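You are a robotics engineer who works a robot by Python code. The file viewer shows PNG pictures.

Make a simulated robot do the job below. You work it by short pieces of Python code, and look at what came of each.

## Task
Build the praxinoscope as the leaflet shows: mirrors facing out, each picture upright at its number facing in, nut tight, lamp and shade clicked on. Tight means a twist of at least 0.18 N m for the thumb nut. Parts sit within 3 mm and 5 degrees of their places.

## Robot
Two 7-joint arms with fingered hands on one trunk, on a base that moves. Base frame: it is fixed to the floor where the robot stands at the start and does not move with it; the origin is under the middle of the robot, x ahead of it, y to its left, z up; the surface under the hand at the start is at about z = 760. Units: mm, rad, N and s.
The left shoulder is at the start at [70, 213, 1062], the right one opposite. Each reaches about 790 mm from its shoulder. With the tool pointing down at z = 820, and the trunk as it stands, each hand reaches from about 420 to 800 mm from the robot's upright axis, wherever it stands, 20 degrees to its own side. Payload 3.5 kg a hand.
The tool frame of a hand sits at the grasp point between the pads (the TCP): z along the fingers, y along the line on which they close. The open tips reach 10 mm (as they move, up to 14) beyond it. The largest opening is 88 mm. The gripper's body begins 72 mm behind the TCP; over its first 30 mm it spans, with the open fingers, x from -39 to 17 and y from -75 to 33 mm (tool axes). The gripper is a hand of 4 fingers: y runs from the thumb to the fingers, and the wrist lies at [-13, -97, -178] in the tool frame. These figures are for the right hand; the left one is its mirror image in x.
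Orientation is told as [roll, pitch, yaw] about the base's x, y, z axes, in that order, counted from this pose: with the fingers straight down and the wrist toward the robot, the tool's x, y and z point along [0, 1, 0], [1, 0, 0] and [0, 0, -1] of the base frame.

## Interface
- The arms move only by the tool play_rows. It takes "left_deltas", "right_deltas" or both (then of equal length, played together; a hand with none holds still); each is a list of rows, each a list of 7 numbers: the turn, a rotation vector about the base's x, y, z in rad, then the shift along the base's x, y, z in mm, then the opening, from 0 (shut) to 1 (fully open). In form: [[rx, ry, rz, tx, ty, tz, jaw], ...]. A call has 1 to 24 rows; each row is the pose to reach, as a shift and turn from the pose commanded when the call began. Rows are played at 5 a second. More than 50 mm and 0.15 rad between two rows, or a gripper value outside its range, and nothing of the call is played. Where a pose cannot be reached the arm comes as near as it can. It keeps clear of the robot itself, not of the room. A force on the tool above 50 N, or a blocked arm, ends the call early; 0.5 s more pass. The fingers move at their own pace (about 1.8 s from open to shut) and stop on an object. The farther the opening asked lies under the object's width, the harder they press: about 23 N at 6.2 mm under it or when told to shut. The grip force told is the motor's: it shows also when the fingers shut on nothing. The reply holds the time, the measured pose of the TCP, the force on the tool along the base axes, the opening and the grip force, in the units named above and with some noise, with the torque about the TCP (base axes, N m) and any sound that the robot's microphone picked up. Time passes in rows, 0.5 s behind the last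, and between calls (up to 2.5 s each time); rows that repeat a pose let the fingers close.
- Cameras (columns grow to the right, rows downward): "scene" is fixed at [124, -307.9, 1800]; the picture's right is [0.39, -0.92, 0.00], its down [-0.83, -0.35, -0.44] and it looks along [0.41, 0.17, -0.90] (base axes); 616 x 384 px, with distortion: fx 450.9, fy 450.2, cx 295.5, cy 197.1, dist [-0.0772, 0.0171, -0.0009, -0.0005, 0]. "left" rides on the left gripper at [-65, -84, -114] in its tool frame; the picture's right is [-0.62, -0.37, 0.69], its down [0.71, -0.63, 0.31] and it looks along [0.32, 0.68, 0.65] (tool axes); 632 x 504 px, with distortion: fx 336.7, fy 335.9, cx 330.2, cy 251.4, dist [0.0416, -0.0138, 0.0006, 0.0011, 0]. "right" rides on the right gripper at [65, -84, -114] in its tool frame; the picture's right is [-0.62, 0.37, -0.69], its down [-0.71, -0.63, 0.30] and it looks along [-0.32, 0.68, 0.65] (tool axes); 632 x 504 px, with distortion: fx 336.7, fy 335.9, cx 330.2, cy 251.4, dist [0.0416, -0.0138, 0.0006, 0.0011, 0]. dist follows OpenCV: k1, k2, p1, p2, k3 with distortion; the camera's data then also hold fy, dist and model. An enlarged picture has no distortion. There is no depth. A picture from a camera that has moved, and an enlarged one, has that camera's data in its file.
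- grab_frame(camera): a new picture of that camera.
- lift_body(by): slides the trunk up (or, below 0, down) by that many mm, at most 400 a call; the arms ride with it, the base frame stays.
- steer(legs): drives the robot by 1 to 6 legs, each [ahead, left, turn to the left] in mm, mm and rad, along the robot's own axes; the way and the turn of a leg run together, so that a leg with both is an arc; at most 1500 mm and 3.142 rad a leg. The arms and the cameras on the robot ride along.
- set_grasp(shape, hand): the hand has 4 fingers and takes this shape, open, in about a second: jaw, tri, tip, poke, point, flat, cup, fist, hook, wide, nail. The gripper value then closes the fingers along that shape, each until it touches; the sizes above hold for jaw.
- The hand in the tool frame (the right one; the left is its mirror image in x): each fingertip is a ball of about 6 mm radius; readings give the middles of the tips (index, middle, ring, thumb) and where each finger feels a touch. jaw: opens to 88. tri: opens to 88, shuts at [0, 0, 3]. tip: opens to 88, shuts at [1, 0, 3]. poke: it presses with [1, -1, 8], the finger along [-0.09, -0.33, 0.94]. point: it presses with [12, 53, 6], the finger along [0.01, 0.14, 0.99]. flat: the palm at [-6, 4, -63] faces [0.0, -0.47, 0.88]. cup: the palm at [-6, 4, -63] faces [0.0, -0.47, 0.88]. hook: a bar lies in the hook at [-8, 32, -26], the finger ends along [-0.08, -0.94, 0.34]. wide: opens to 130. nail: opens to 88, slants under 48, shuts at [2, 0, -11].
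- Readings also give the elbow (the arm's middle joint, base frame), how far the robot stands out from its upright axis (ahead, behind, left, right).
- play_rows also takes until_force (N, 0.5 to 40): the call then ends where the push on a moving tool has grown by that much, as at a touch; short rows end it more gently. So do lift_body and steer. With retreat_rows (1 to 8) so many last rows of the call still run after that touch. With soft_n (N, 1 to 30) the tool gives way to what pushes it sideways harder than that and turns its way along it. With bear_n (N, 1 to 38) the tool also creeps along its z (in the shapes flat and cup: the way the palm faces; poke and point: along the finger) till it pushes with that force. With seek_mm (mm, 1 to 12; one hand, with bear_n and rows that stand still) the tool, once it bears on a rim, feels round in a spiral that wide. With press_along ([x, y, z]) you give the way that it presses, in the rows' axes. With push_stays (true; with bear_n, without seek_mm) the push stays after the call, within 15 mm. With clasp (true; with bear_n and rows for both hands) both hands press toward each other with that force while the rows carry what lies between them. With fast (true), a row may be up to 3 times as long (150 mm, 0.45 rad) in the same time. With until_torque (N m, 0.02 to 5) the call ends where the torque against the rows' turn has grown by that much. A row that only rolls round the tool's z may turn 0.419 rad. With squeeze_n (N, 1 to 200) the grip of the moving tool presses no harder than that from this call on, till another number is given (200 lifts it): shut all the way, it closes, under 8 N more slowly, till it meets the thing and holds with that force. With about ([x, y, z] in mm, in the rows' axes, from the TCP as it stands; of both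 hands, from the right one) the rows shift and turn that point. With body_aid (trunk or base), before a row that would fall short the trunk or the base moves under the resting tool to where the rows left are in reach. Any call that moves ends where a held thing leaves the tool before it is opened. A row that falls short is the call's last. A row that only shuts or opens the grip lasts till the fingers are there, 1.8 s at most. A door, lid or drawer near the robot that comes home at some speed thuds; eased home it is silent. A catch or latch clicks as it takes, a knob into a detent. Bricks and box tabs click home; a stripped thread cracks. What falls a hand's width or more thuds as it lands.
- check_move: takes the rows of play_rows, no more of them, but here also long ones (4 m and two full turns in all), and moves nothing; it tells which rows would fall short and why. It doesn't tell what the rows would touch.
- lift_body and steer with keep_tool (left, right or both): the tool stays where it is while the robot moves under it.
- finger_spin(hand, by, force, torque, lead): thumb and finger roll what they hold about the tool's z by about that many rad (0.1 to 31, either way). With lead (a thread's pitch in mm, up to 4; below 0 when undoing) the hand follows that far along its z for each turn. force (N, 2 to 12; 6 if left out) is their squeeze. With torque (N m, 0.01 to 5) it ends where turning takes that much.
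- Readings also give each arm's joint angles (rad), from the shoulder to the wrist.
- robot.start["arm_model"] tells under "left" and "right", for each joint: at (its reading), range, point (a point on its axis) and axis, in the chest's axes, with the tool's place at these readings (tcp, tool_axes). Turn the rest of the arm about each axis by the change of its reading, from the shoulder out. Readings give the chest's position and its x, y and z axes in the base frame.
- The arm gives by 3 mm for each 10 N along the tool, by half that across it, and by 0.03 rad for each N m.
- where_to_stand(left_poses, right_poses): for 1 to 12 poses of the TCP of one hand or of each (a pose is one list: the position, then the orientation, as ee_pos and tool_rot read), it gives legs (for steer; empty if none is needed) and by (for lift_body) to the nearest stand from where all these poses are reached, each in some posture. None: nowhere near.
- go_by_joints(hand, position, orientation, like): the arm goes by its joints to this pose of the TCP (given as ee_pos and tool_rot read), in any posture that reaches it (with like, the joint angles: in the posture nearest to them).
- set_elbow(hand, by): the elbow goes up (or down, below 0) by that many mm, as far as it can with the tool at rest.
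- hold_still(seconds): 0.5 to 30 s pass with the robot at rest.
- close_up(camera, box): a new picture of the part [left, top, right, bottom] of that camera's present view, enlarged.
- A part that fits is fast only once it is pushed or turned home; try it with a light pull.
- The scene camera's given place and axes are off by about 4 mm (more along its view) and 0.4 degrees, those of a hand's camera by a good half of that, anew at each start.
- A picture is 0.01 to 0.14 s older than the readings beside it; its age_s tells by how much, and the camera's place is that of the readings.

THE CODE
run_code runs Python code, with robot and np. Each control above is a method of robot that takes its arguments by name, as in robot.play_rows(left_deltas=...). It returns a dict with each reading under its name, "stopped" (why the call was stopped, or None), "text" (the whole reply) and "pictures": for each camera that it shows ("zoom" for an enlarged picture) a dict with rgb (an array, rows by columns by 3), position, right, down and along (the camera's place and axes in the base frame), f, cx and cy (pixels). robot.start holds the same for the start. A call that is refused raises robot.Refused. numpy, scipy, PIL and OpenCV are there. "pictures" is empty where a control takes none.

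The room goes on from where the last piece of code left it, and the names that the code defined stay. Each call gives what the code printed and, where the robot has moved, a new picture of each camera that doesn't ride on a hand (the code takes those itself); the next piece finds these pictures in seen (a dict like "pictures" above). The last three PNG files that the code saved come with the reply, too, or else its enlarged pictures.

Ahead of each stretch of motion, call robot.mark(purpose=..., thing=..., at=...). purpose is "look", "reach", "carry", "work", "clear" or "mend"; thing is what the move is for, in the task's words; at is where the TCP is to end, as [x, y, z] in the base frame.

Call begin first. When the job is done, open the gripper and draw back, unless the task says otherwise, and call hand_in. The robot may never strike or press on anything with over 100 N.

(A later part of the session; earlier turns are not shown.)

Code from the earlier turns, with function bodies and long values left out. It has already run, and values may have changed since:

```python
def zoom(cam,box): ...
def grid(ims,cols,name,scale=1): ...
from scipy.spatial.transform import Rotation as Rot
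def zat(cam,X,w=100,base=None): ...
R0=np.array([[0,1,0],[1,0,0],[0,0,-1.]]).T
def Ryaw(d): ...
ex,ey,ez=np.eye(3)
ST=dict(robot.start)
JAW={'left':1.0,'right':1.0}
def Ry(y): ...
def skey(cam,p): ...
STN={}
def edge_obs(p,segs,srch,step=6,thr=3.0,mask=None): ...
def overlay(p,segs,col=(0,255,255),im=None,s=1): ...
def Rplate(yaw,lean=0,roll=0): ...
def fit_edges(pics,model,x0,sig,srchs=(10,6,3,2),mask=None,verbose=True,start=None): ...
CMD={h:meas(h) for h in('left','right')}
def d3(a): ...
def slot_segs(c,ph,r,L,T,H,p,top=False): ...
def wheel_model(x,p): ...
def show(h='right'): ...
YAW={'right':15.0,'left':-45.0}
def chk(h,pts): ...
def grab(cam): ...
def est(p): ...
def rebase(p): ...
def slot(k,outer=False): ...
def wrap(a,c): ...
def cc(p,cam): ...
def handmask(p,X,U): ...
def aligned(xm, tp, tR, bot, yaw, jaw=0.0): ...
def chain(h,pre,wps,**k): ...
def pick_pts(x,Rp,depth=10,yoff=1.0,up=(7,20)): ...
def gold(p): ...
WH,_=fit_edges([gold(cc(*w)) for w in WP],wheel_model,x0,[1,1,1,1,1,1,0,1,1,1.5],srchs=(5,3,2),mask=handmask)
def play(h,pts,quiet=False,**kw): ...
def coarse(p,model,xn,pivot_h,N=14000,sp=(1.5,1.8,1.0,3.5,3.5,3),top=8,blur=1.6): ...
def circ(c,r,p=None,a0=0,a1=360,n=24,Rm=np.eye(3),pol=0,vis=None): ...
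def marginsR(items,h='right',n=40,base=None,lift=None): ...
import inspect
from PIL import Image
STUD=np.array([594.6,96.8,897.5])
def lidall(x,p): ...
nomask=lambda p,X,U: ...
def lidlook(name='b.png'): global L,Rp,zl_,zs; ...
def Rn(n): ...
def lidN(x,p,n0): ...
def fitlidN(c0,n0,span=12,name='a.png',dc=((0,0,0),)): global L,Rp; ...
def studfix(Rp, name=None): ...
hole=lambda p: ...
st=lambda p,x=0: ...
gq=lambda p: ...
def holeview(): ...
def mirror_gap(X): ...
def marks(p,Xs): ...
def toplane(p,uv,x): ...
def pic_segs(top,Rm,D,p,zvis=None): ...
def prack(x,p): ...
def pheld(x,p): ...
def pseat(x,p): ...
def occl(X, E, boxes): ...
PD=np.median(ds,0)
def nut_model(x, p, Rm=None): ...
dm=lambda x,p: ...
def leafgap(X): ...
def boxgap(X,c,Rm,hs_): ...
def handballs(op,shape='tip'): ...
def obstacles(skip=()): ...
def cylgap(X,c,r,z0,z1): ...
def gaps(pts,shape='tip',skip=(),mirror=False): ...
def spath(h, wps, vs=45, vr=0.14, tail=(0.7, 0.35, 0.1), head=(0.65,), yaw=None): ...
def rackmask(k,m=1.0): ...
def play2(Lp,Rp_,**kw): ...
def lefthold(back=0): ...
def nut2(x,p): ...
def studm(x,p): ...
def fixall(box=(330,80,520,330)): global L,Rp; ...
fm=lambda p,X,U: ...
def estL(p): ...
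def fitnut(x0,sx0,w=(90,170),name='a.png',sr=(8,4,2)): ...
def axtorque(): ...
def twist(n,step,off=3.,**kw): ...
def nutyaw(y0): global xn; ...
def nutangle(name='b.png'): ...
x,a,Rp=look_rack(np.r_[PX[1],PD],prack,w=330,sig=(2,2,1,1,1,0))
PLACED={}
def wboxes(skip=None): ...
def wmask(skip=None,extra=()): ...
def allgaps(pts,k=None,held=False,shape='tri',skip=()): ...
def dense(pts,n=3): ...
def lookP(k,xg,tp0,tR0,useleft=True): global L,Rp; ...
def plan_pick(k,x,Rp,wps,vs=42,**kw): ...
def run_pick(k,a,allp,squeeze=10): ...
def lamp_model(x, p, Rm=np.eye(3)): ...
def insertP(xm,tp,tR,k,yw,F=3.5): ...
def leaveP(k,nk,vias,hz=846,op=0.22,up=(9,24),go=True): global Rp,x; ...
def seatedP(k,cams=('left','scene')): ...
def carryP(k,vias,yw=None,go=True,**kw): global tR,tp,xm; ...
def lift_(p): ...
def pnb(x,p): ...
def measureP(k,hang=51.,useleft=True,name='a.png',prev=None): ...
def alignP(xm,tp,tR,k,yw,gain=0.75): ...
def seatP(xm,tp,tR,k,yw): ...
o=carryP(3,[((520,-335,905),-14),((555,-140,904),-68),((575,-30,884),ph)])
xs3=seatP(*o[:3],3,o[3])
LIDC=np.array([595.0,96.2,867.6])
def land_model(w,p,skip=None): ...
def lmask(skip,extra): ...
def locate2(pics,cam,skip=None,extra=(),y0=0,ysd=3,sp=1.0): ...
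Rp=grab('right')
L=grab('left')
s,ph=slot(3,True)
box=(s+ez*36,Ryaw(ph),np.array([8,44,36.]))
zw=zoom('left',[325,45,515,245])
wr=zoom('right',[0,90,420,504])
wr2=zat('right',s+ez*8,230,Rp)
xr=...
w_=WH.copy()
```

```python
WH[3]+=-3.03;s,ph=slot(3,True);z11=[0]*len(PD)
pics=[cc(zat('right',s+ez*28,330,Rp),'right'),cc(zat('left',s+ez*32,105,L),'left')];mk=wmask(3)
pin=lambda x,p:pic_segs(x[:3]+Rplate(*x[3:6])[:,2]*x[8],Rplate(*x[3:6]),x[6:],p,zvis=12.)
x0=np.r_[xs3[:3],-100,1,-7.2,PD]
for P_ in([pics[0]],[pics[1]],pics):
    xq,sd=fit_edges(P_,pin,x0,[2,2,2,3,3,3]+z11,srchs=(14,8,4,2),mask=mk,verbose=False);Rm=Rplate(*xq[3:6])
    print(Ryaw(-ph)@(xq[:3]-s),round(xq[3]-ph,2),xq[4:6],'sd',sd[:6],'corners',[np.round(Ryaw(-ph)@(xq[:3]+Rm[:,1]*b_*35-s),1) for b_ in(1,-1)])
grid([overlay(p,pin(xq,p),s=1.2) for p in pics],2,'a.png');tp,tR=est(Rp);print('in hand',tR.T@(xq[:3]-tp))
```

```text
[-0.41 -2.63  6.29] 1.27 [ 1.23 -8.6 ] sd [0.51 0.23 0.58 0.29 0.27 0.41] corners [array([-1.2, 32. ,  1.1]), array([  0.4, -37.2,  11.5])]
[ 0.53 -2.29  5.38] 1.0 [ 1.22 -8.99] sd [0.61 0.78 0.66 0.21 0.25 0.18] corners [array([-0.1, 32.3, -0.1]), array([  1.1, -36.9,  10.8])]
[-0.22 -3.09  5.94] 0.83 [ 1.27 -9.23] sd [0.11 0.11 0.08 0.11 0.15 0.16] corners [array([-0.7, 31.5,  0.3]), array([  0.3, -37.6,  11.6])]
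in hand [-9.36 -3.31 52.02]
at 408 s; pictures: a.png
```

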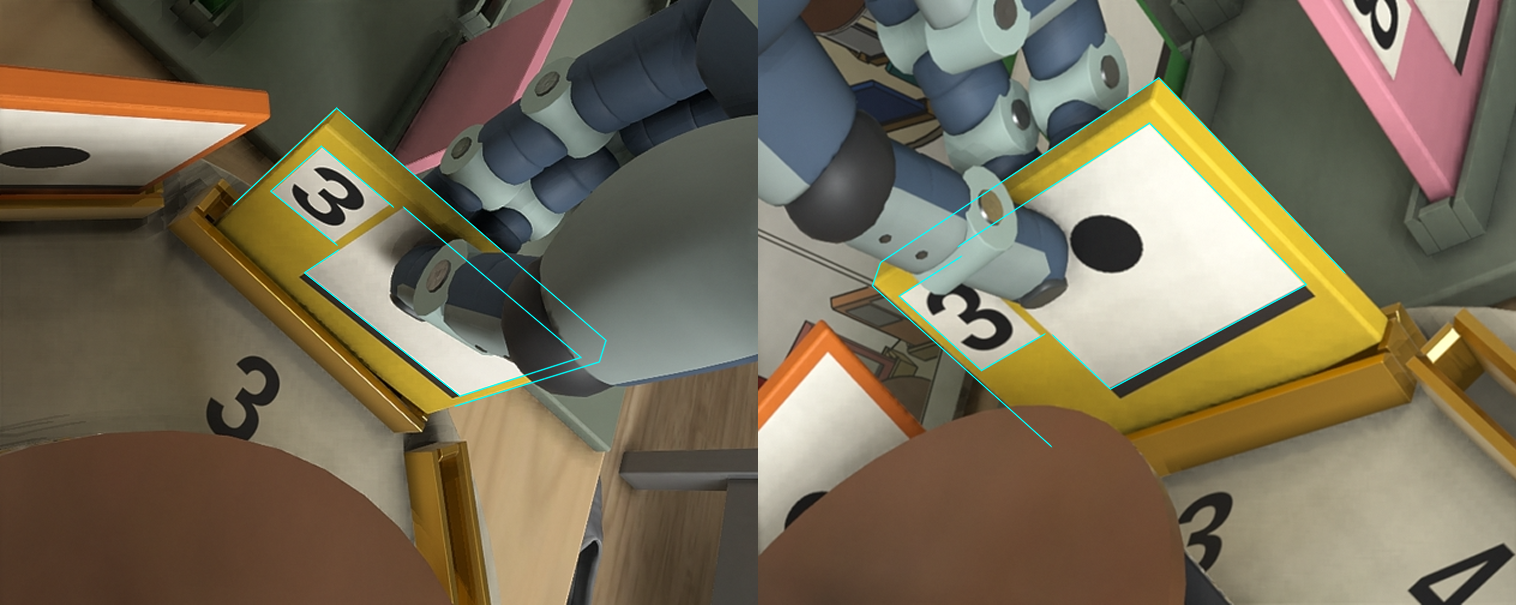

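```python
def lookP(k,xg,tp0,tR0,useleft=True):
    global Rp,L
    Rp=grab('right');L=grab('left');box=(np.array(xg[:3])+ez*30.5,Ryaw(slot(k,True)[1]),np.array([6,38.5,33.]))
    zw=zoom('left',[325,45,515,245]);xl=locate2([zw],'left',k,[box])
    zr=zat('right',np.array(xg[:3])+ez*22,330,Rp);wr=zoom('right',[0,90,420,504]);wr2=zat('right',slot(k,True)[0]+ez*8,230,Rp)
    xs=locate2([wr,wr2],'right',k,[box],xl[6],.4)
    print('stations R',xs,round(locate2.score),'L',xl);pics=[cc(zr,'right')]
    if useleft: pics.append(cc(zat('left',np.array(xg[:3])+ez*25,105,L),'left'))
    return pics,*est(Rp),xs,xl
def measureP(k,hang=51.,useleft=True,name='a.png',prev=None):
    tp,tR=CMD['right'];pics,tp,tR,xs,xl=lookP(k,tp+tR@[0,-1,hang] if prev is None else tp+tR@prev[0],tp,tR,useleft)
    if abs(xs[6]-xl[6])<.6: WH[3]+=(xs[6]+xl[6])/2
    else: print('yaw disagreement')
    s,ph=slot(k,True);yw=wrap(ph,YAW['right']);e=Rot.from_matrix(Ryaw(-yw)@tR@R0.T).as_euler('yxz',degrees=True);Rm=Rplate(yw+e[2],e[0]+1.5,e[1])
    xn=[*(tp+tR@[0,-.7,3]-Rm[:,2]*(hang-3)),yw+e[2],e[0]+1.5,e[1],*PD];best=None;mk=wmask(k);z11=[0]*len(PD)
    if prev is not None:
        e=Rot.from_matrix(Ryaw(-yw)@tR@prev[1]).as_euler('yxz',degrees=True);xn=np.r_[tp+tR@prev[0],yw+e[2],e[0],e[1],PD]
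    C_=coarse(pics[0],pnb,xn,hang-3)+[np.array(xn)]
    for x0 in C_:
        x,_=fit_edges(pics[:1],pnb,x0,[2,2,1.2,3,3,3]+z11,srchs=(8,4,2),mask=mk,verbose=False)
        x,_=fit_edges(pics[:1],pheld,x,[1,1,1,2,2,2]+z11,srchs=(2,1.5),mask=mk,verbose=False);sc=sum(q[4] for q in edge_obs(pics[0],pheld(x,pics[0]),1.0,mask=mk))
        if best is None or sc>best[0]: best=(sc,x)
    x1=best[1];loc=lambda x:(Ryaw(-ph)@(x[:3]-s),round(float(x[3]-yw),2),x[4:6]);print('right cam',*loc(x1),'score',round(best[0]));xm=x1;measureP.ok=True
    if useleft:
        x2,_=fit_edges(pics[1:],pnb,x1,[1.5,1.5,1.5,1,1,1]+z11,srchs=(20,12,6,3,2),mask=mk,verbose=False);print('left cam ',*loc(x2))
        xm,_=fit_edges(pics,pnb,(x1+x2)/2,[1.5,1.5,1.5,2,2,2]+z11,srchs=(12,7,4,3),mask=mk,verbose=False)
        xm,_=fit_edges(pics,pheld,xm,[1,1,1,2,2,2]+z11,srchs=(2,1.5),mask=mk,verbose=False)
        sc=[round(sum(q[4] for q in edge_obs(p,pheld(xm,p),1.5,mask=mk))) for p in pics];print('joint scores',sc);measureP.ok=min(sc)>40
    measureP.inhand=(tR.T@(xm[:3]-tp),tR.T@Rplate(*xm[3:6]));measureP.change=0 if prev is None else np.linalg.norm((measureP.inhand[0]-prev[0])[:2])
    print('all cams ',*loc(xm),'in hand',measureP.inhand[0],'change',round(measureP.change,2))
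    grid([overlay(p,pheld(xm,p),s=1.2) for i,p in enumerate(pics)],2,name);measureP.score=best[0];measureP.pics=pics
    return xm,tp,tR,yw
measureP.useleft=True
def seatP(xm,tp,tR,k,yw):
    o=alignP(xm,tp,tR,k,yw)
    if o is None: return None
    xm,tp,tR,yw=o;s,ph=slot(k,True);seatP.last=o
    if np.linalg.norm(xm[:2]-s[:2])>1.9 or abs(xm[3]-yw)>1.5 or not measureP.ok or measureP.change>0.9: print('look first');return None
    return insertP(xm,tp,tR,k,yw)
PLACED[1]=np.array([-.6,0,-.2,.1,.1,0]);PLACED[2]=np.array([.1,.7,-.2,.6,-.4,0])
CMD['right']=(tp,tR);prev=(tR.T@(xq[:3]-tp),tR.T@Rplate(*xq[3:6]));pa=aligned(xq,tp,tR,s+ez*13.3,ph);rv=Rot.from_matrix(pa[1]@tR.T).as_rotvec();pts=[]
for f,g_ in[(.1,.35),(.55,.75),(1,1)]:
    R_=Rot.from_rotvec(rv*f).as_matrix()@tR;b_=xq[:3]+(s+ez*13.3-xq[:3])*[f**2,f**2,g_];pts.append((b_-R_@prev[0],R_,0.,ph))
robot.mark(purpose='mend',thing='picture 3',at=list(map(float,pa[0])))
r=play('right',pts);o=measureP(3,52,prev=prev)
```

```text
>>  ['right_touch: [[6.6, 1.0, 2.7], [-7.6, 1.7, 2.4], -, [-1.2, -3.2, 2.3]]']
right t 409.4 pos [574.3, -8.4, 870.7] rot [   9.17   -1.72 -101.53] F [0.3, -0.9, -0.6] T [0.03, 0.02, 0.02] w 1.5 gf 9.7 q [1.899, -0.222, 0.298, 1.693, 0.89, -0.483, 2.114]
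stations R [-0.59  0.21  1.01 -0.05 -0.08  0.02 -0.22] 248 L [-0.39  0.79 -0.01 -0.02  0.04  0.03 -0.03]
right cam [-1.63  1.99 14.83] 1.82 [-0.08  2.69] score 128
left cam  [-1.21  1.   13.19] 1.54 [-0.05  2.25]
joint scores [86, 106]
all cams  [-0.51  1.82 12.5 ] 1.65 [0.24 2.59] in hand [-7.44 -2.8  54.23] change 1.99
at 409 s; pictures: scene, a.png
```

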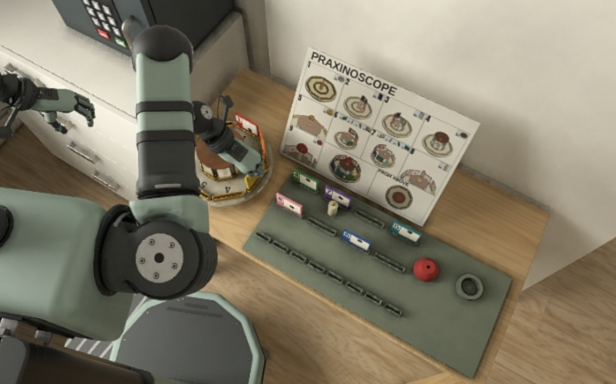

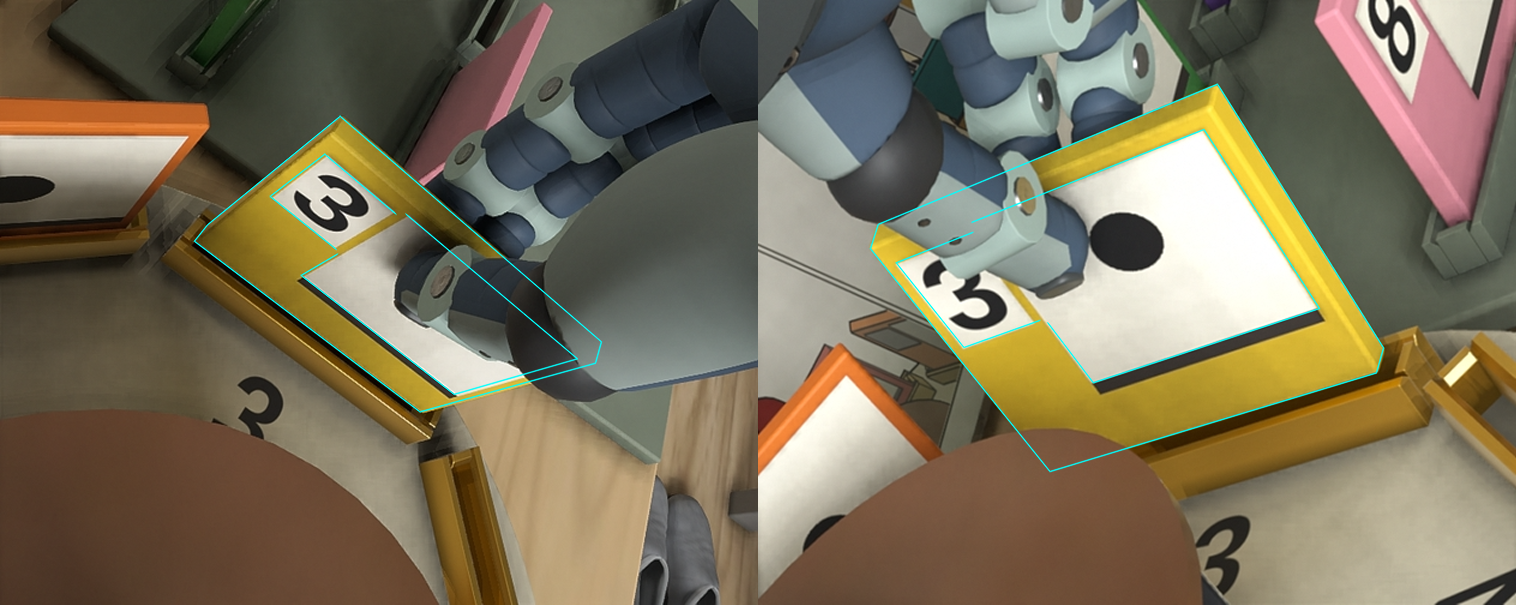

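```python
xm,tp,tR,yw=o;s,ph=slot(3,True);prev=measureP.inhand;CMD['right']=(tp,tR)
xm2=xm.copy();xm2[:3]-=d3(ph+90)*.3+d3(ph)*.2
pa=aligned(xm2,tp,tR,s+ez*12.8,yw)
robot.mark(purpose='carry',thing='picture 3 into slot 3',at=list(map(float,pa[0]-ez*12.8)))
r=play('right',[pa]);o=measureP(3,53,prev=prev)
```

```text
>>  ['right_touch: [[5.8, 0.7, 2.4], [-7.3, 1.6, 3.2], -, [-1.0, -2.6, 1.6]]']
right t 409.9 pos [575.6, -6.9, 871.8] rot [   6.59   -1.83 -102.9 ] F [0.0, -0.3, -0.1] T [0.02, -0.02, 0.0] w 1.5 gf 10.6 q [1.897, -0.206, 0.29, 1.658, 0.88, -0.541, 2.072]
stations R [ 0.13  0.38  1.74 -0.01 -0.14  0.02 -0.12] 221 L [-0.36  0.73  0.24 -0.01  0.03  0.02  0.13]
right cam [-1.19  0.79 15.65] 0.26 [-0.05  0.15] score 113
left cam  [-0.81 -0.37 13.95] 0.17 [ 0.09 -0.22]
joint scores [74, 124]
all cams  [-0.03  0.45 13.18] 0.12 [ 0.38 -0.03] in hand [-7.44 -2.74 54.63] change 0.07
at 410 s; pictures: scene, a.png
```

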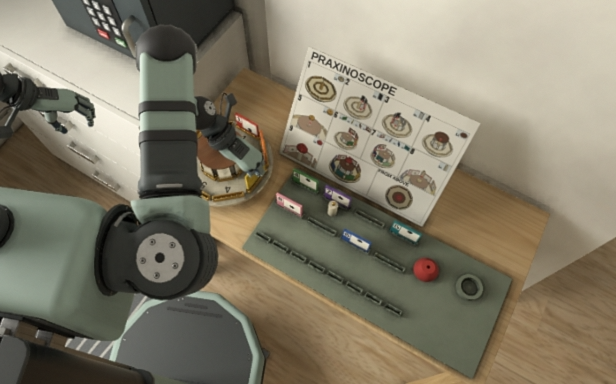

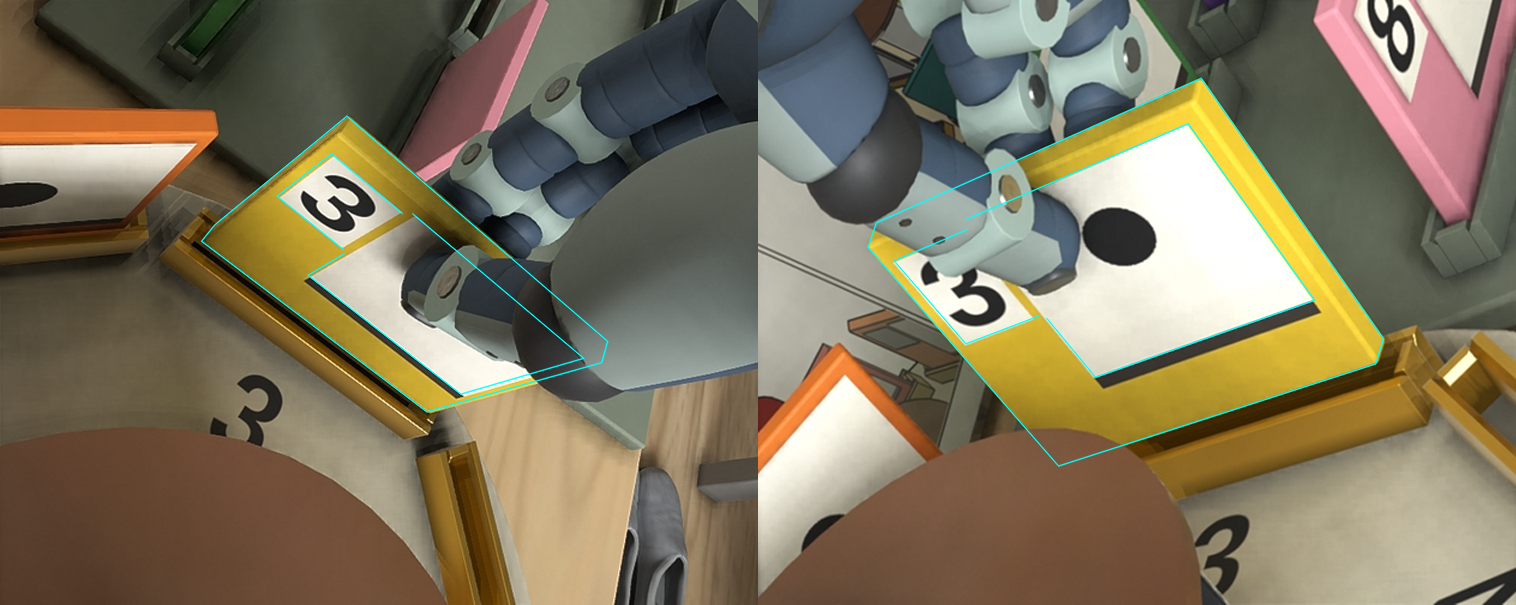

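```python
xs3=insertP(*o[:3],3,o[3])
```

```text
>> stopped in row 12 (right hand): the force on the tool changed by as much as was asked ['right_touch: [[6.9, 1.4, 2.5], [-7.8, 0.7, 3.1], -, [-0.5, -4.0, 2.3]]']
right t 412.7 pos [575.2, -7.8, 858.5] rot [   6.88   -2.18 -103.02] F [0.5, 0.0, 0.6] T [0.04, 0.06, -0.01] w 2.2 gf 10.2 q [1.848, -0.218, 0.276, 1.62, 0.883, -0.532, 2.077]
stations R [-0.45 -1.15  1.71 -0.09 -0.08  0.04 -0.41] 226 L [-0.3   0.66 -0.02 -0.02  0.02  0.02 -0.29]
foot by hand height -1.24 fit [ 0.98 -0.58 -0.49] 0.64 [ 0.14 -0.1 ] wheel -11.7
at 413 s; pictures: scene, a.png
```

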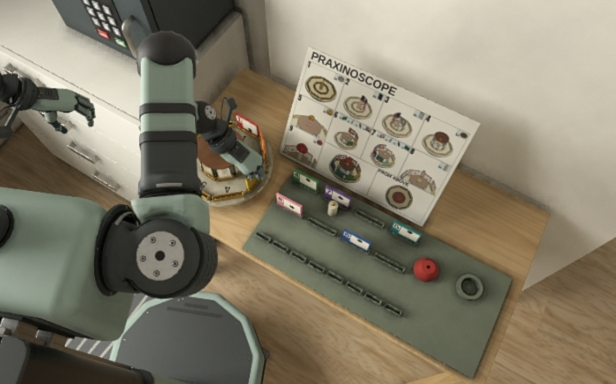

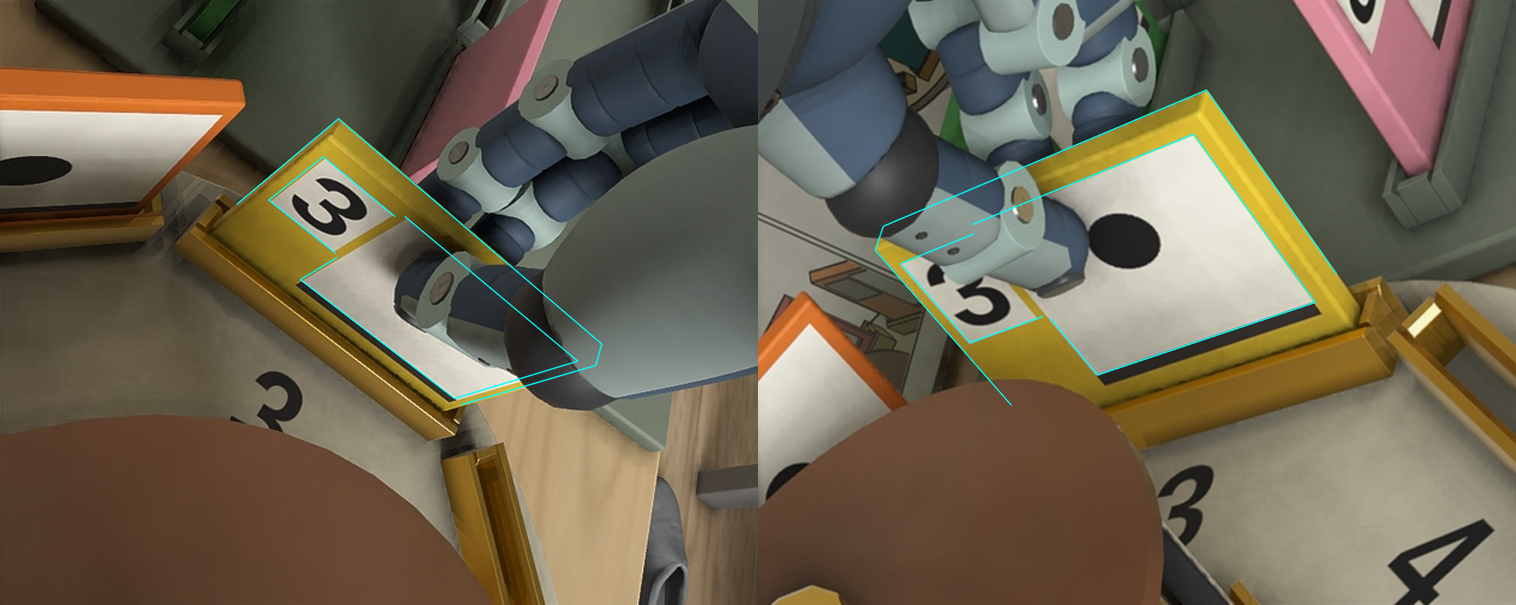

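```python
PLACED[1]=True;PLACED[2]=True
leaveP(3,4,[((590,-50,888),-65),((615,-100,868),-25)])
```

```text
17 every row is in reach {"('set', 3)": 10.4, "('pic', 4)": 10.9}
right t 418.4 pos [624.5, -116.3, 844.3] rot [-0.57 -0.11 -8.31] F [0.2, -0.7, -0.4] T [0.01, 0.01, 0.03] w 18.7 gf 0.0 q [1.908, 0.094, -0.293, 2.004, -0.077, 0.716, 0.267]
fit [ 624.27 -115.68  830.56   -7.37   -0.36   -0.08   69.17    5.03   61.16  -32.12   13.99    2.69   43.86   32.08   15.      4.64   26.78] sd [0.38 0.27 0.65 0.23 0.25] n 81 med 0.09
slot 3 off [ 0.57 -0.18 -0.12] yaw,lean,roll 0.66 [-0.17 -0.19] sd [0.12 0.15 0.07 0.11 0.15 0.14] wheel -11.7 0.1
at 418 s; pictures: scene, a.png
```

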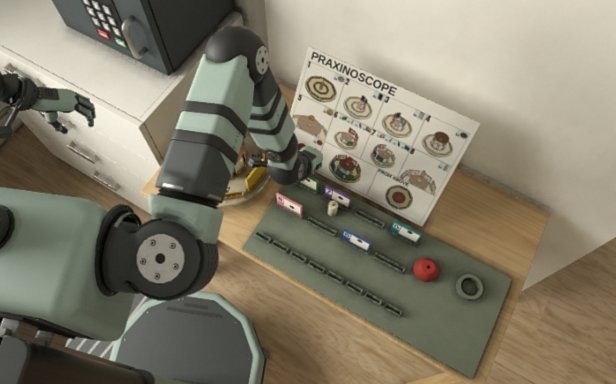

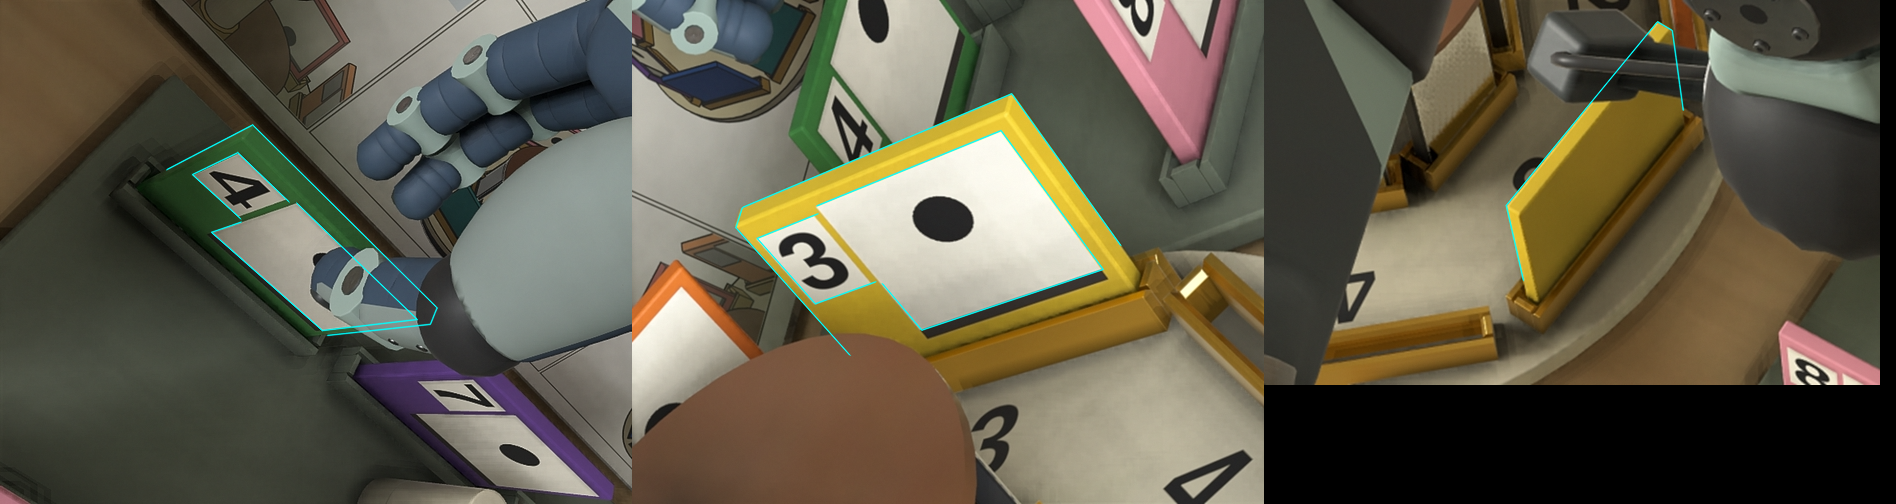

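```python
s,ph=slot(4,True);print(s,ph)
o=carryP(4,[((605,-108,904),-25),((545,-70,903),-85),((496,5,893),-132),((499,30,880),ph)])
```

```text
[506.27  38.35 805.44] -146.70186622169058
23 every row is in reach pick {} carry {'wheel': 5.9, "('set', 3)": 15.8}
right t 420.0 pos [625.0, -117.9, 822.6] rot [-0.29  0.17 -7.68] F [0.3, -0.3, -0.2] T [0.01, 0.0, 0.02] w 11.7 gf 0.0 q [1.836, 0.113, -0.284, 1.941, -0.093, 0.724, 0.255]
no grip
at 420 s; pictures: scene
```

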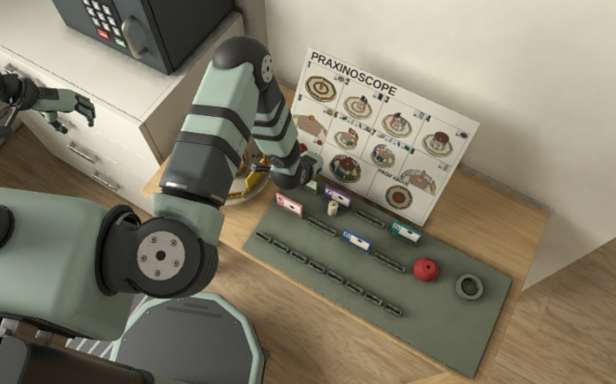

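```python
print(ST['text'][:1800])
Rp=grab('right');z=cc(zat('right',x[:3]-ez*18,330,Rp),'right');x4,_=fit_edges([z],prack,x,[2,2,1,1,1,0]+[0]*len(PD),srchs=(14,7,3,2),mask=handmask);tp,tR=est(Rp);print(tR.T@(x4[:3]-tp))
Image.fromarray(overlay(z,prack(x4,z))).save('b.png')
```

```text
time_s: 420.0
left_ee_pos: [454.3, 349.1, 1012.2]
left_tool_rot: [0.003, 0.004, -0.786]
left_contact_force: [-0.4, 0.1, -0.3]
left_torque: [-0.05, -0.01, 0.01]
left_grip_width: 43.2
left_grasp_force: 0.1
left_shape: jaw
left_fingertips: [[-4.9, 28.3, 2.9], [10.1, 27.5, 3.3], [22.4, 28.9, -0.3], [-0.4, -28.4, 3.2]]
left_joint angles: [2.503, 0.672, 0.243, 2.297, 0.059, -0.03, -1.34]
left_elbow: [229.0, 536.8, 1413.4]
right_ee_pos: [625.0, -117.9, 822.6]
right_tool_rot: [-0.005, 0.003, -0.134]
right_contact_force: [0.3, -0.3, -0.2]
right_torque: [0.01, 0.0, 0.02]
right_grip_width: 11.7
right_grasp_force: 0.0
right_shape: tri
right_fingertips: [[8.0, 13.2, 2.8], [-6.6, 6.9, 2.9], [-21.0, -5.6, -47.2], [0.2, -14.6, 2.0]]
right_joint angles: [1.836, 0.113, -0.284, 1.941, -0.093, 0.724, 0.255]
right_elbow: [521.8, -53.5, 1288.9]
right joints allow a turn about the tool's z of: [3.84, -3.665]
trunk travel left (down, up): [-803.0, 37.0]
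robot x, y, heading: [111.6, 99.0, 0.263]
stands out: [483.0, 265.0, 466.0, 390.0]
chest position: [110.8, 100.9, 1239.7]
chest axes: [[0.9656, 0.26, -0.0031], [-0.26, 0.9656, -0.0002], [0.0029, 0.001, 1.0]]
fit [ 622.74 -117.56  831.09   -7.76    0.88   -0.08   69.17    5.03   61.16  -32.12   13.99    2.69   43.86   32.08   15.      4.64   26.78] sd [0.52 0.35 0.7  0.37 0.41] n 44 med 0.22
[-0.73 -2.18 -8.86]
at 420 s; pictures: b.png
```

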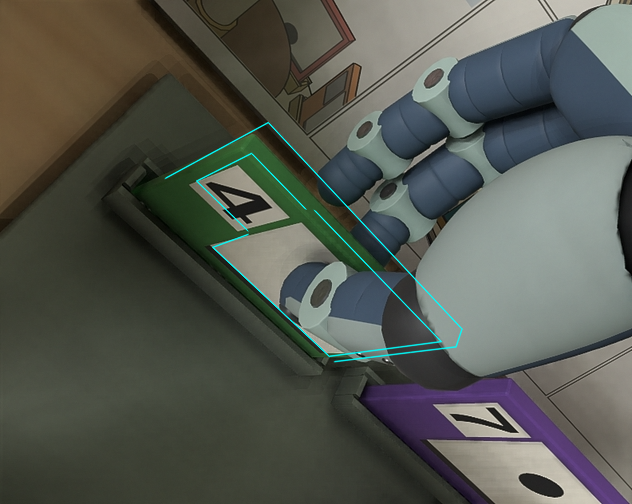

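```python
x0=x.copy();best=None
for dx in(-1,-2.5,-4):
    x0=x.copy();x0[:3]+=[dx,-1.5,0];x0[4]=dx*.9
    xx,_=fit_edges([z],prack,x0,[2,2,1,2,3,0]+[0]*len(PD),srchs=(10,6,3,2),mask=handmask,verbose=False);sc=sum(q[4] for q in edge_obs(z,prack(xx,z),1.5,mask=handmask))
    print(round(sc),xx[:6],tR.T@(xx[:3]-tp))
p0,Rs=CMD['right'];p1=p0+Rs@[0,-1.2,0]
robot.mark(purpose='reach',thing='picture 4',at=list(map(float,p1)))
r=play('right',[(p1,Rs,0.,-7.7)]*2,squeeze_n=10);print(ST['right_fingertips'])
Rp=grab('right');z=cc(zat('right',x[:3]-ez*18,330,Rp),'right');x4,_=fit_edges([z],prack,xx,[2,2,1,2,3,0]+[0]*len(PD),srchs=(14,7,3,2),mask=handmask);tp,tR=est(Rp);print(tR.T@(x4[:3]-tp))
Image.fromarray(overlay(z,prack(x4,z))).save('b.png')
```

```text
35 [ 623.01 -117.82  830.81   -7.68    1.15   -0.08] [-0.95 -1.87 -8.59]
34 [ 619.89 -116.56  830.37   -7.37   -3.39   -0.08] [-0.12 -5.13 -8.12]
66 [ 618.36 -115.99  830.98   -7.53   -5.06   -0.08] [ 0.24 -6.72 -8.73]
  >> stopped in row 2 (right hand): the held thing left the tool; the commanded pose is no ['right_touch: [[7.2, 0.9, 2.4], [-6.3, -0.4, 2.6], -, [0.4, -4.6, 2.4]]']
right t 421.4 pos [623.9, -117.8, 822.7] rot [-0.29  0.17 -7.68] F [-0.8, -0.3, 0.1] T [0.01, 0.01, -0.03] w 3.2 gf 10.2 q [1.838, 0.112, -0.283, 1.948, -0.089, 0.73, 0.257]
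[[7.2, 4.0, 2.4], [-7.3, 4.4, 3.2], [-21.7, -5.8, -48.2], [-0.4, -9.8, 2.6]]
fit [ 621.79 -116.03  830.75   -7.97   -3.33   -0.08   69.17    5.03   61.16  -32.12   13.99    2.69   43.86   32.08   15.      4.64   26.78] sd [0.36 0.28 0.54 0.23 0.23] n 85 med 0.1
[ 0.02 -3.38 -8.93]
at 421 s; pictures: scene, b.png
```

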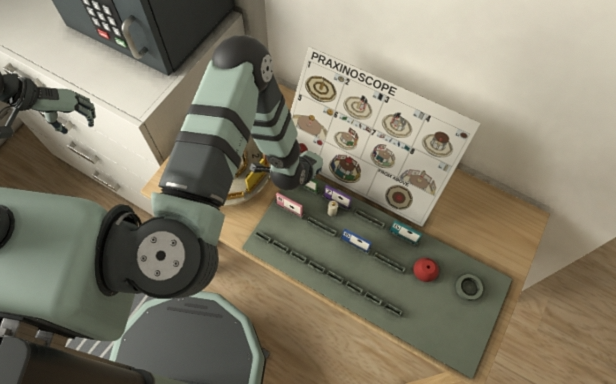

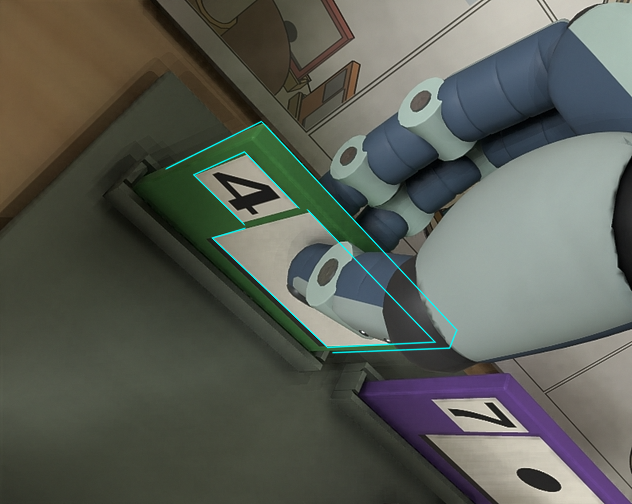

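```python
rebase(Rp);p0,Rs=CMD['right'];JAW['right']=0.;YAW['right']=-7.7;s,ph=slot(4,True)
pre=[(p0+[0,0,d],Rs,0.,-7.7) for d in(6,19)]
pts=chain('right',pre,[((p0[0],p0[1]+1,878),-8,0),((605,-108,906),-25,0),((545,-70,905),-85,0),((496,5,894),-132,0),((499,30,882),ph,0),((*(s+d3(ph)*.5)[:2],874.5),ph,0)],vs=42,vr=.146)
print(len(pts),chk('right',pts),allgaps(dense(pts),4,True))
robot.mark(purpose='carry',thing='picture 4 to slot 4',at=list(map(float,pts[-1][0]-ez*16)))
r=play('right',pts);print(ST['right_fingertips'])
if not r['stopped']: o=measureP(4,52.)
```

```text
23 every row is in reach {'wheel': 7.4, "('set', 3)": 15.1}
  >>  ['right_touch: [[7.2, -0.3, 3.4], [-6.5, -0.3, 3.0], -, [-0.6, -4.4, 1.8]]']
right t 426.5 pos [504.2, 38.6, 875.6] rot [   0.     -0.06 -146.73] F [-0.3, 0.4, -0.2] T [-0.01, -0.01, 0.0] w 0.9 gf 10.3 q [1.892, 0.007, 0.468, 1.642, 0.73, -0.86, 2.698]
[[7.2, 4.0, 2.4], [-5.8, 4.4, 3.5], [-20.8, -3.2, -54.6], [-0.4, -9.8, 2.6]]
stations R [-0.03 -0.39  0.59  0.01 -0.04  0.04 -0.28] 183 L [-0.19 -0.05 -0.9  -0.02  0.03 -0.01  0.07]
right cam [-0.01  0.14 19.05] 0.09 [-1.04  1.13] score 96
left cam  [ 0.81  0.31 19.51] -0.72 [-1.25  1.47]
joint scores [116, 50]
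all cams  [ 0.34 -0.13 18.34] -0.22 [-0.9  0.9] in hand [ 0.8  -2.21 52.29] change 0
at 426 s; pictures: scene, a.png
```

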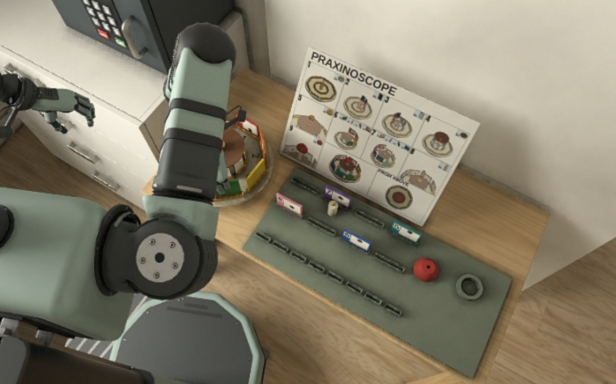

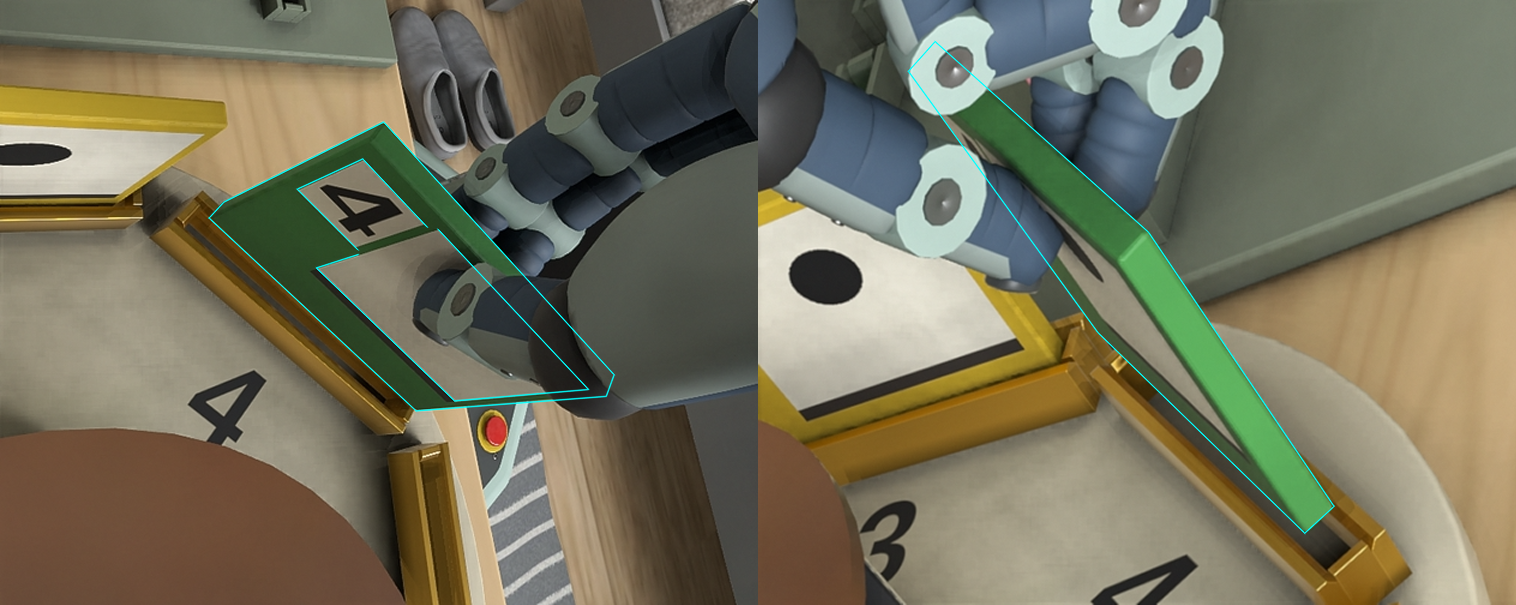

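```python
xs4=seatP(*o[:3],4,o[3])
```

```text
>>  ['right_touch: [[7.2, -0.4, 2.8], [-6.2, 0.6, 3.2], -, [-0.8, -5.0, 2.5]]']
stations R [ 0.94 -0.08 -0.15  0.03 -0.09  0.    0.04] 162 L [-0.7   0.43 -0.75  0.02  0.03 -0.02  0.19]
right cam [-0.08  0.18 12.88] -0.0 [-0.42  0.41] score 106
left cam  [ 0.67  0.41 13.52] -1.0 [-0.54  0.89]
joint scores [106, 51]
all cams  [ 0.12 -0.16 12.41] -0.37 [-0.27 -0.02] in hand [ 0.69 -2.26 52.44] change 0.13
  >> stopped in row 11 (right hand): the force on the tool changed by as much as was asked ['right_touch: [[7.4, 0.1, 2.5], [-8.3, 0.6, 2.3], -, [0.1, -5.3, 2.8]]']
right t 430.1 pos [504.8, 34.9, 857.6] rot [  -0.74    1.09 -146.1 ] F [1.0, 0.0, 1.4] T [0.01, -0.02, 0.0] w 1.3 gf 9.9 q [1.847, 0.014, 0.456, 1.625, 0.709, -0.812, 2.684]
stations R [-0.68 -0.82  0.45  0.02 -0.1   0.02  0.01] 159 L [-0.74  0.4  -0.68  0.03  0.03 -0.02  0.03]
foot by hand height -0.46 fit [ 0.69 -0.39  0.45] -0.23 [0.92 0.03] wheel -11.68
at 430 s; pictures: scene, b.png, a.png
```

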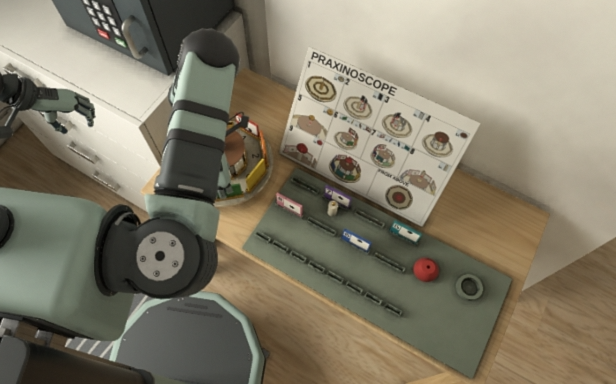

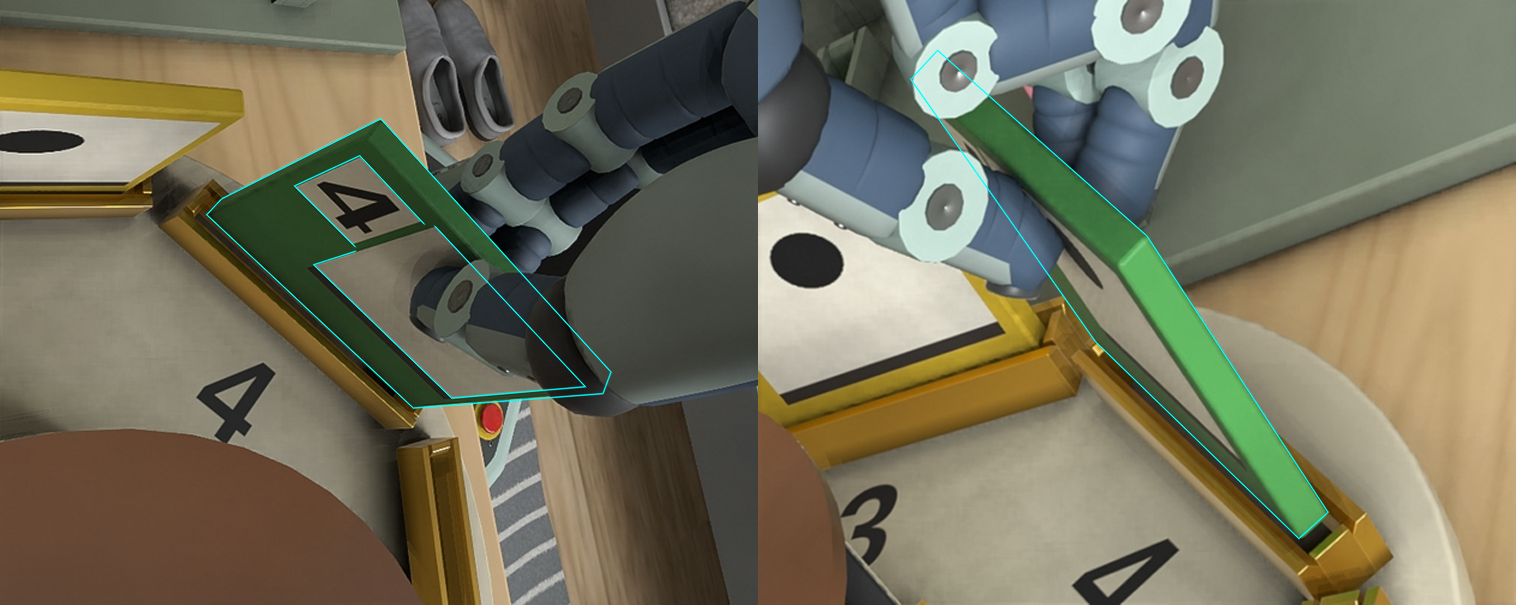

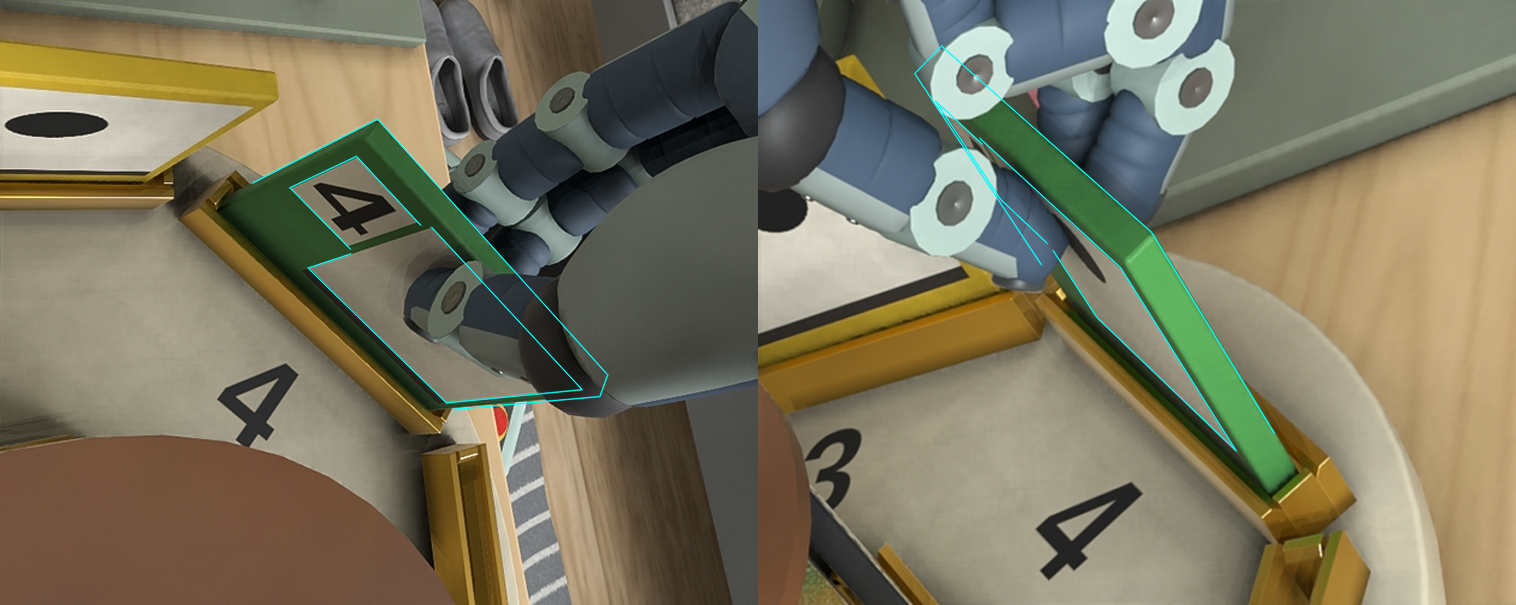

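```python
leaveP(4,5,[((515,-30,892),-118),((575,-310,872),-25)])
```

```text
22 every row is in reach {"('set', 4)": 7.9, "('pic', 5)": 10.5}
right t 436.8 pos [587.7, -391.6, 845.0] rot [-0.29 -0.23 -8.08] F [0.3, -0.5, -0.4] T [-0.02, -0.02, 0.01] w 17.0 gf 0.0 q [1.803, 0.789, -0.782, 1.531, -0.86, 0.412, -0.403]
fit [ 587.68 -391.28  831.38   -7.48   -0.47   -0.14   69.17    5.03   61.16  -32.12   13.99    2.69   43.86   32.08   15.      4.64   26.78] sd [0.37 0.21 0.61 0.21 0.23] n 98 med 0.05
slot 4 off [ 0.08 -0.28 -0.49] yaw,lean,roll -0.65 [-0.06 -0.1 ] sd [0.26 0.47 0.37 0.1  0.19 0.56] wheel -11.68 0.05
at 437 s; pictures: scene, a.png
```

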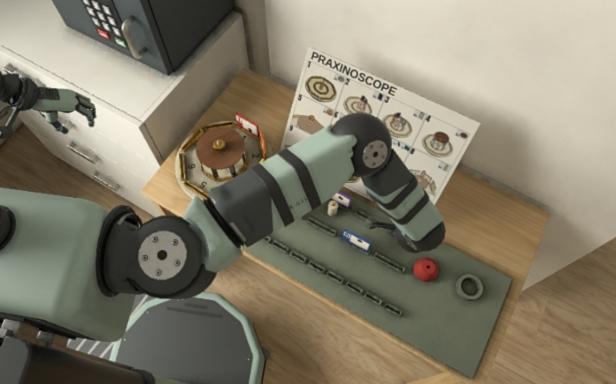

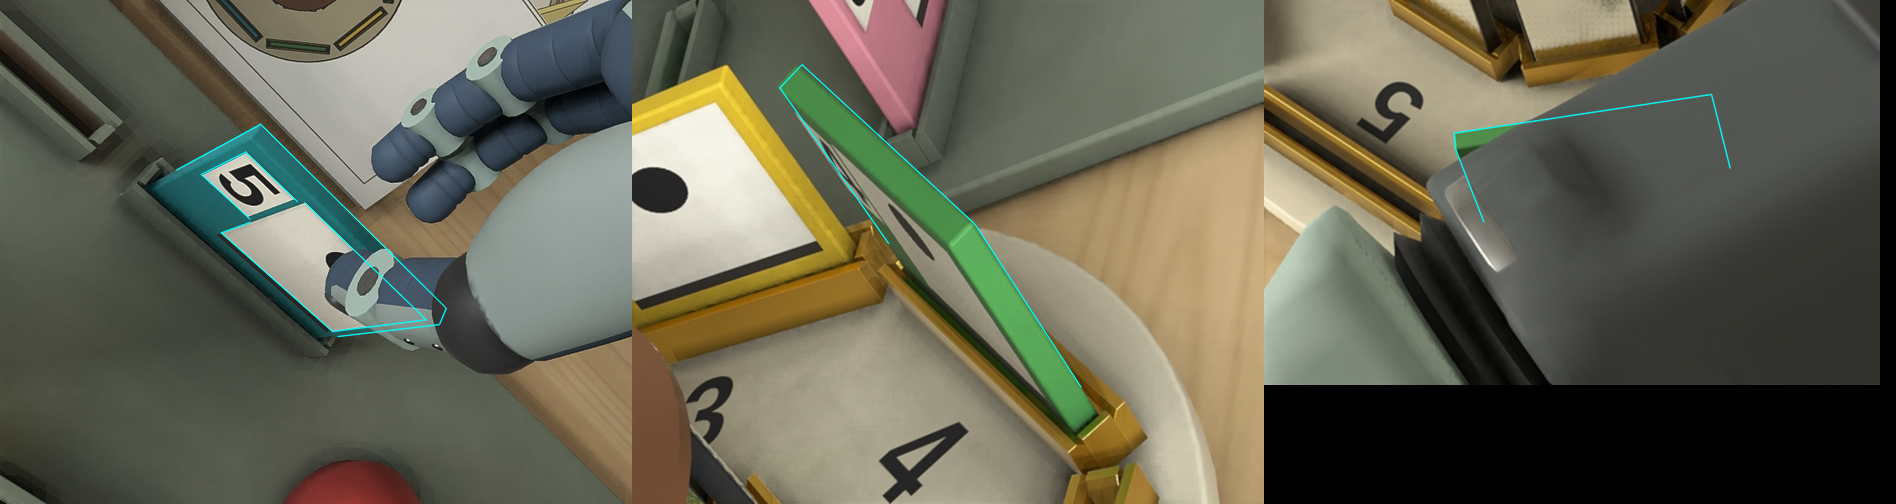

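```python
def plan_pick(k,x,Rp,wps,vs=44,vr=0.148,**kw):
    a,b=pick_pts(x,Rp,**kw);a=a+[a[-1]]*0;allp=chain('right',a+b,wps,vs=vs,vr=vr)
    print(len(allp)-len(a),chk('right',allp),'pick',allgaps(a,k),'carry',allgaps(dense(allp[len(a):]),k,True));return a,allp
def run_pick(k,a,allp,squeeze=10):
    robot.mark(purpose='reach',thing=f'picture {k}',at=list(map(float,a[-1][0])))
    r=play('right',a,squeeze_n=squeeze,quiet=True)
    if not r['stopped'] and ST['right_grasp_force']<5: r=play('right',a[-1:],squeeze_n=squeeze,quiet=True)
    if r['stopped'] or 'right_touch' not in r['text']: show();print('no grip');return False
    robot.mark(purpose='carry',thing=f'picture {k} to slot {k}',at=list(map(float,allp[-1][0]-ez*16)))
    rest=allp[len(a):]
    if len(rest)>24:
        n=len(rest)-24;r=play('right',rest[:max(n,3)],quiet=True);rest=rest[max(n,3):]
        if r['stopped']: return False
    r=play('right',rest);return not r['stopped']
s,ph=slot(5,True);print(s,ph)
o=carryP(5,[((575,-345,908),8),((530,-160,928),70),((488,30,935),135),((485,113,915),165),((488,118,890),168.3)],yw=168,go=False)
mg,q=marginsR([(np.r_[s[:2],z_],Ry(168.3)) for z_ in(857,900)]);print(mg,q)
```

```text
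[491.07 117.92 805.44] -191.67731397799224
27 every row is in reach pick {} carry {'wheel': 5.9, "('set', 4)": 10.5}
not run
[0.44 0.47] [[ 1.84  0.04  0.34  1.57 -0.03 -0.84 -2.5 ]
 [ 1.95  0.11  0.44  1.66  0.09 -0.87 -2.53]]
at 437 s; pictures: scene
```

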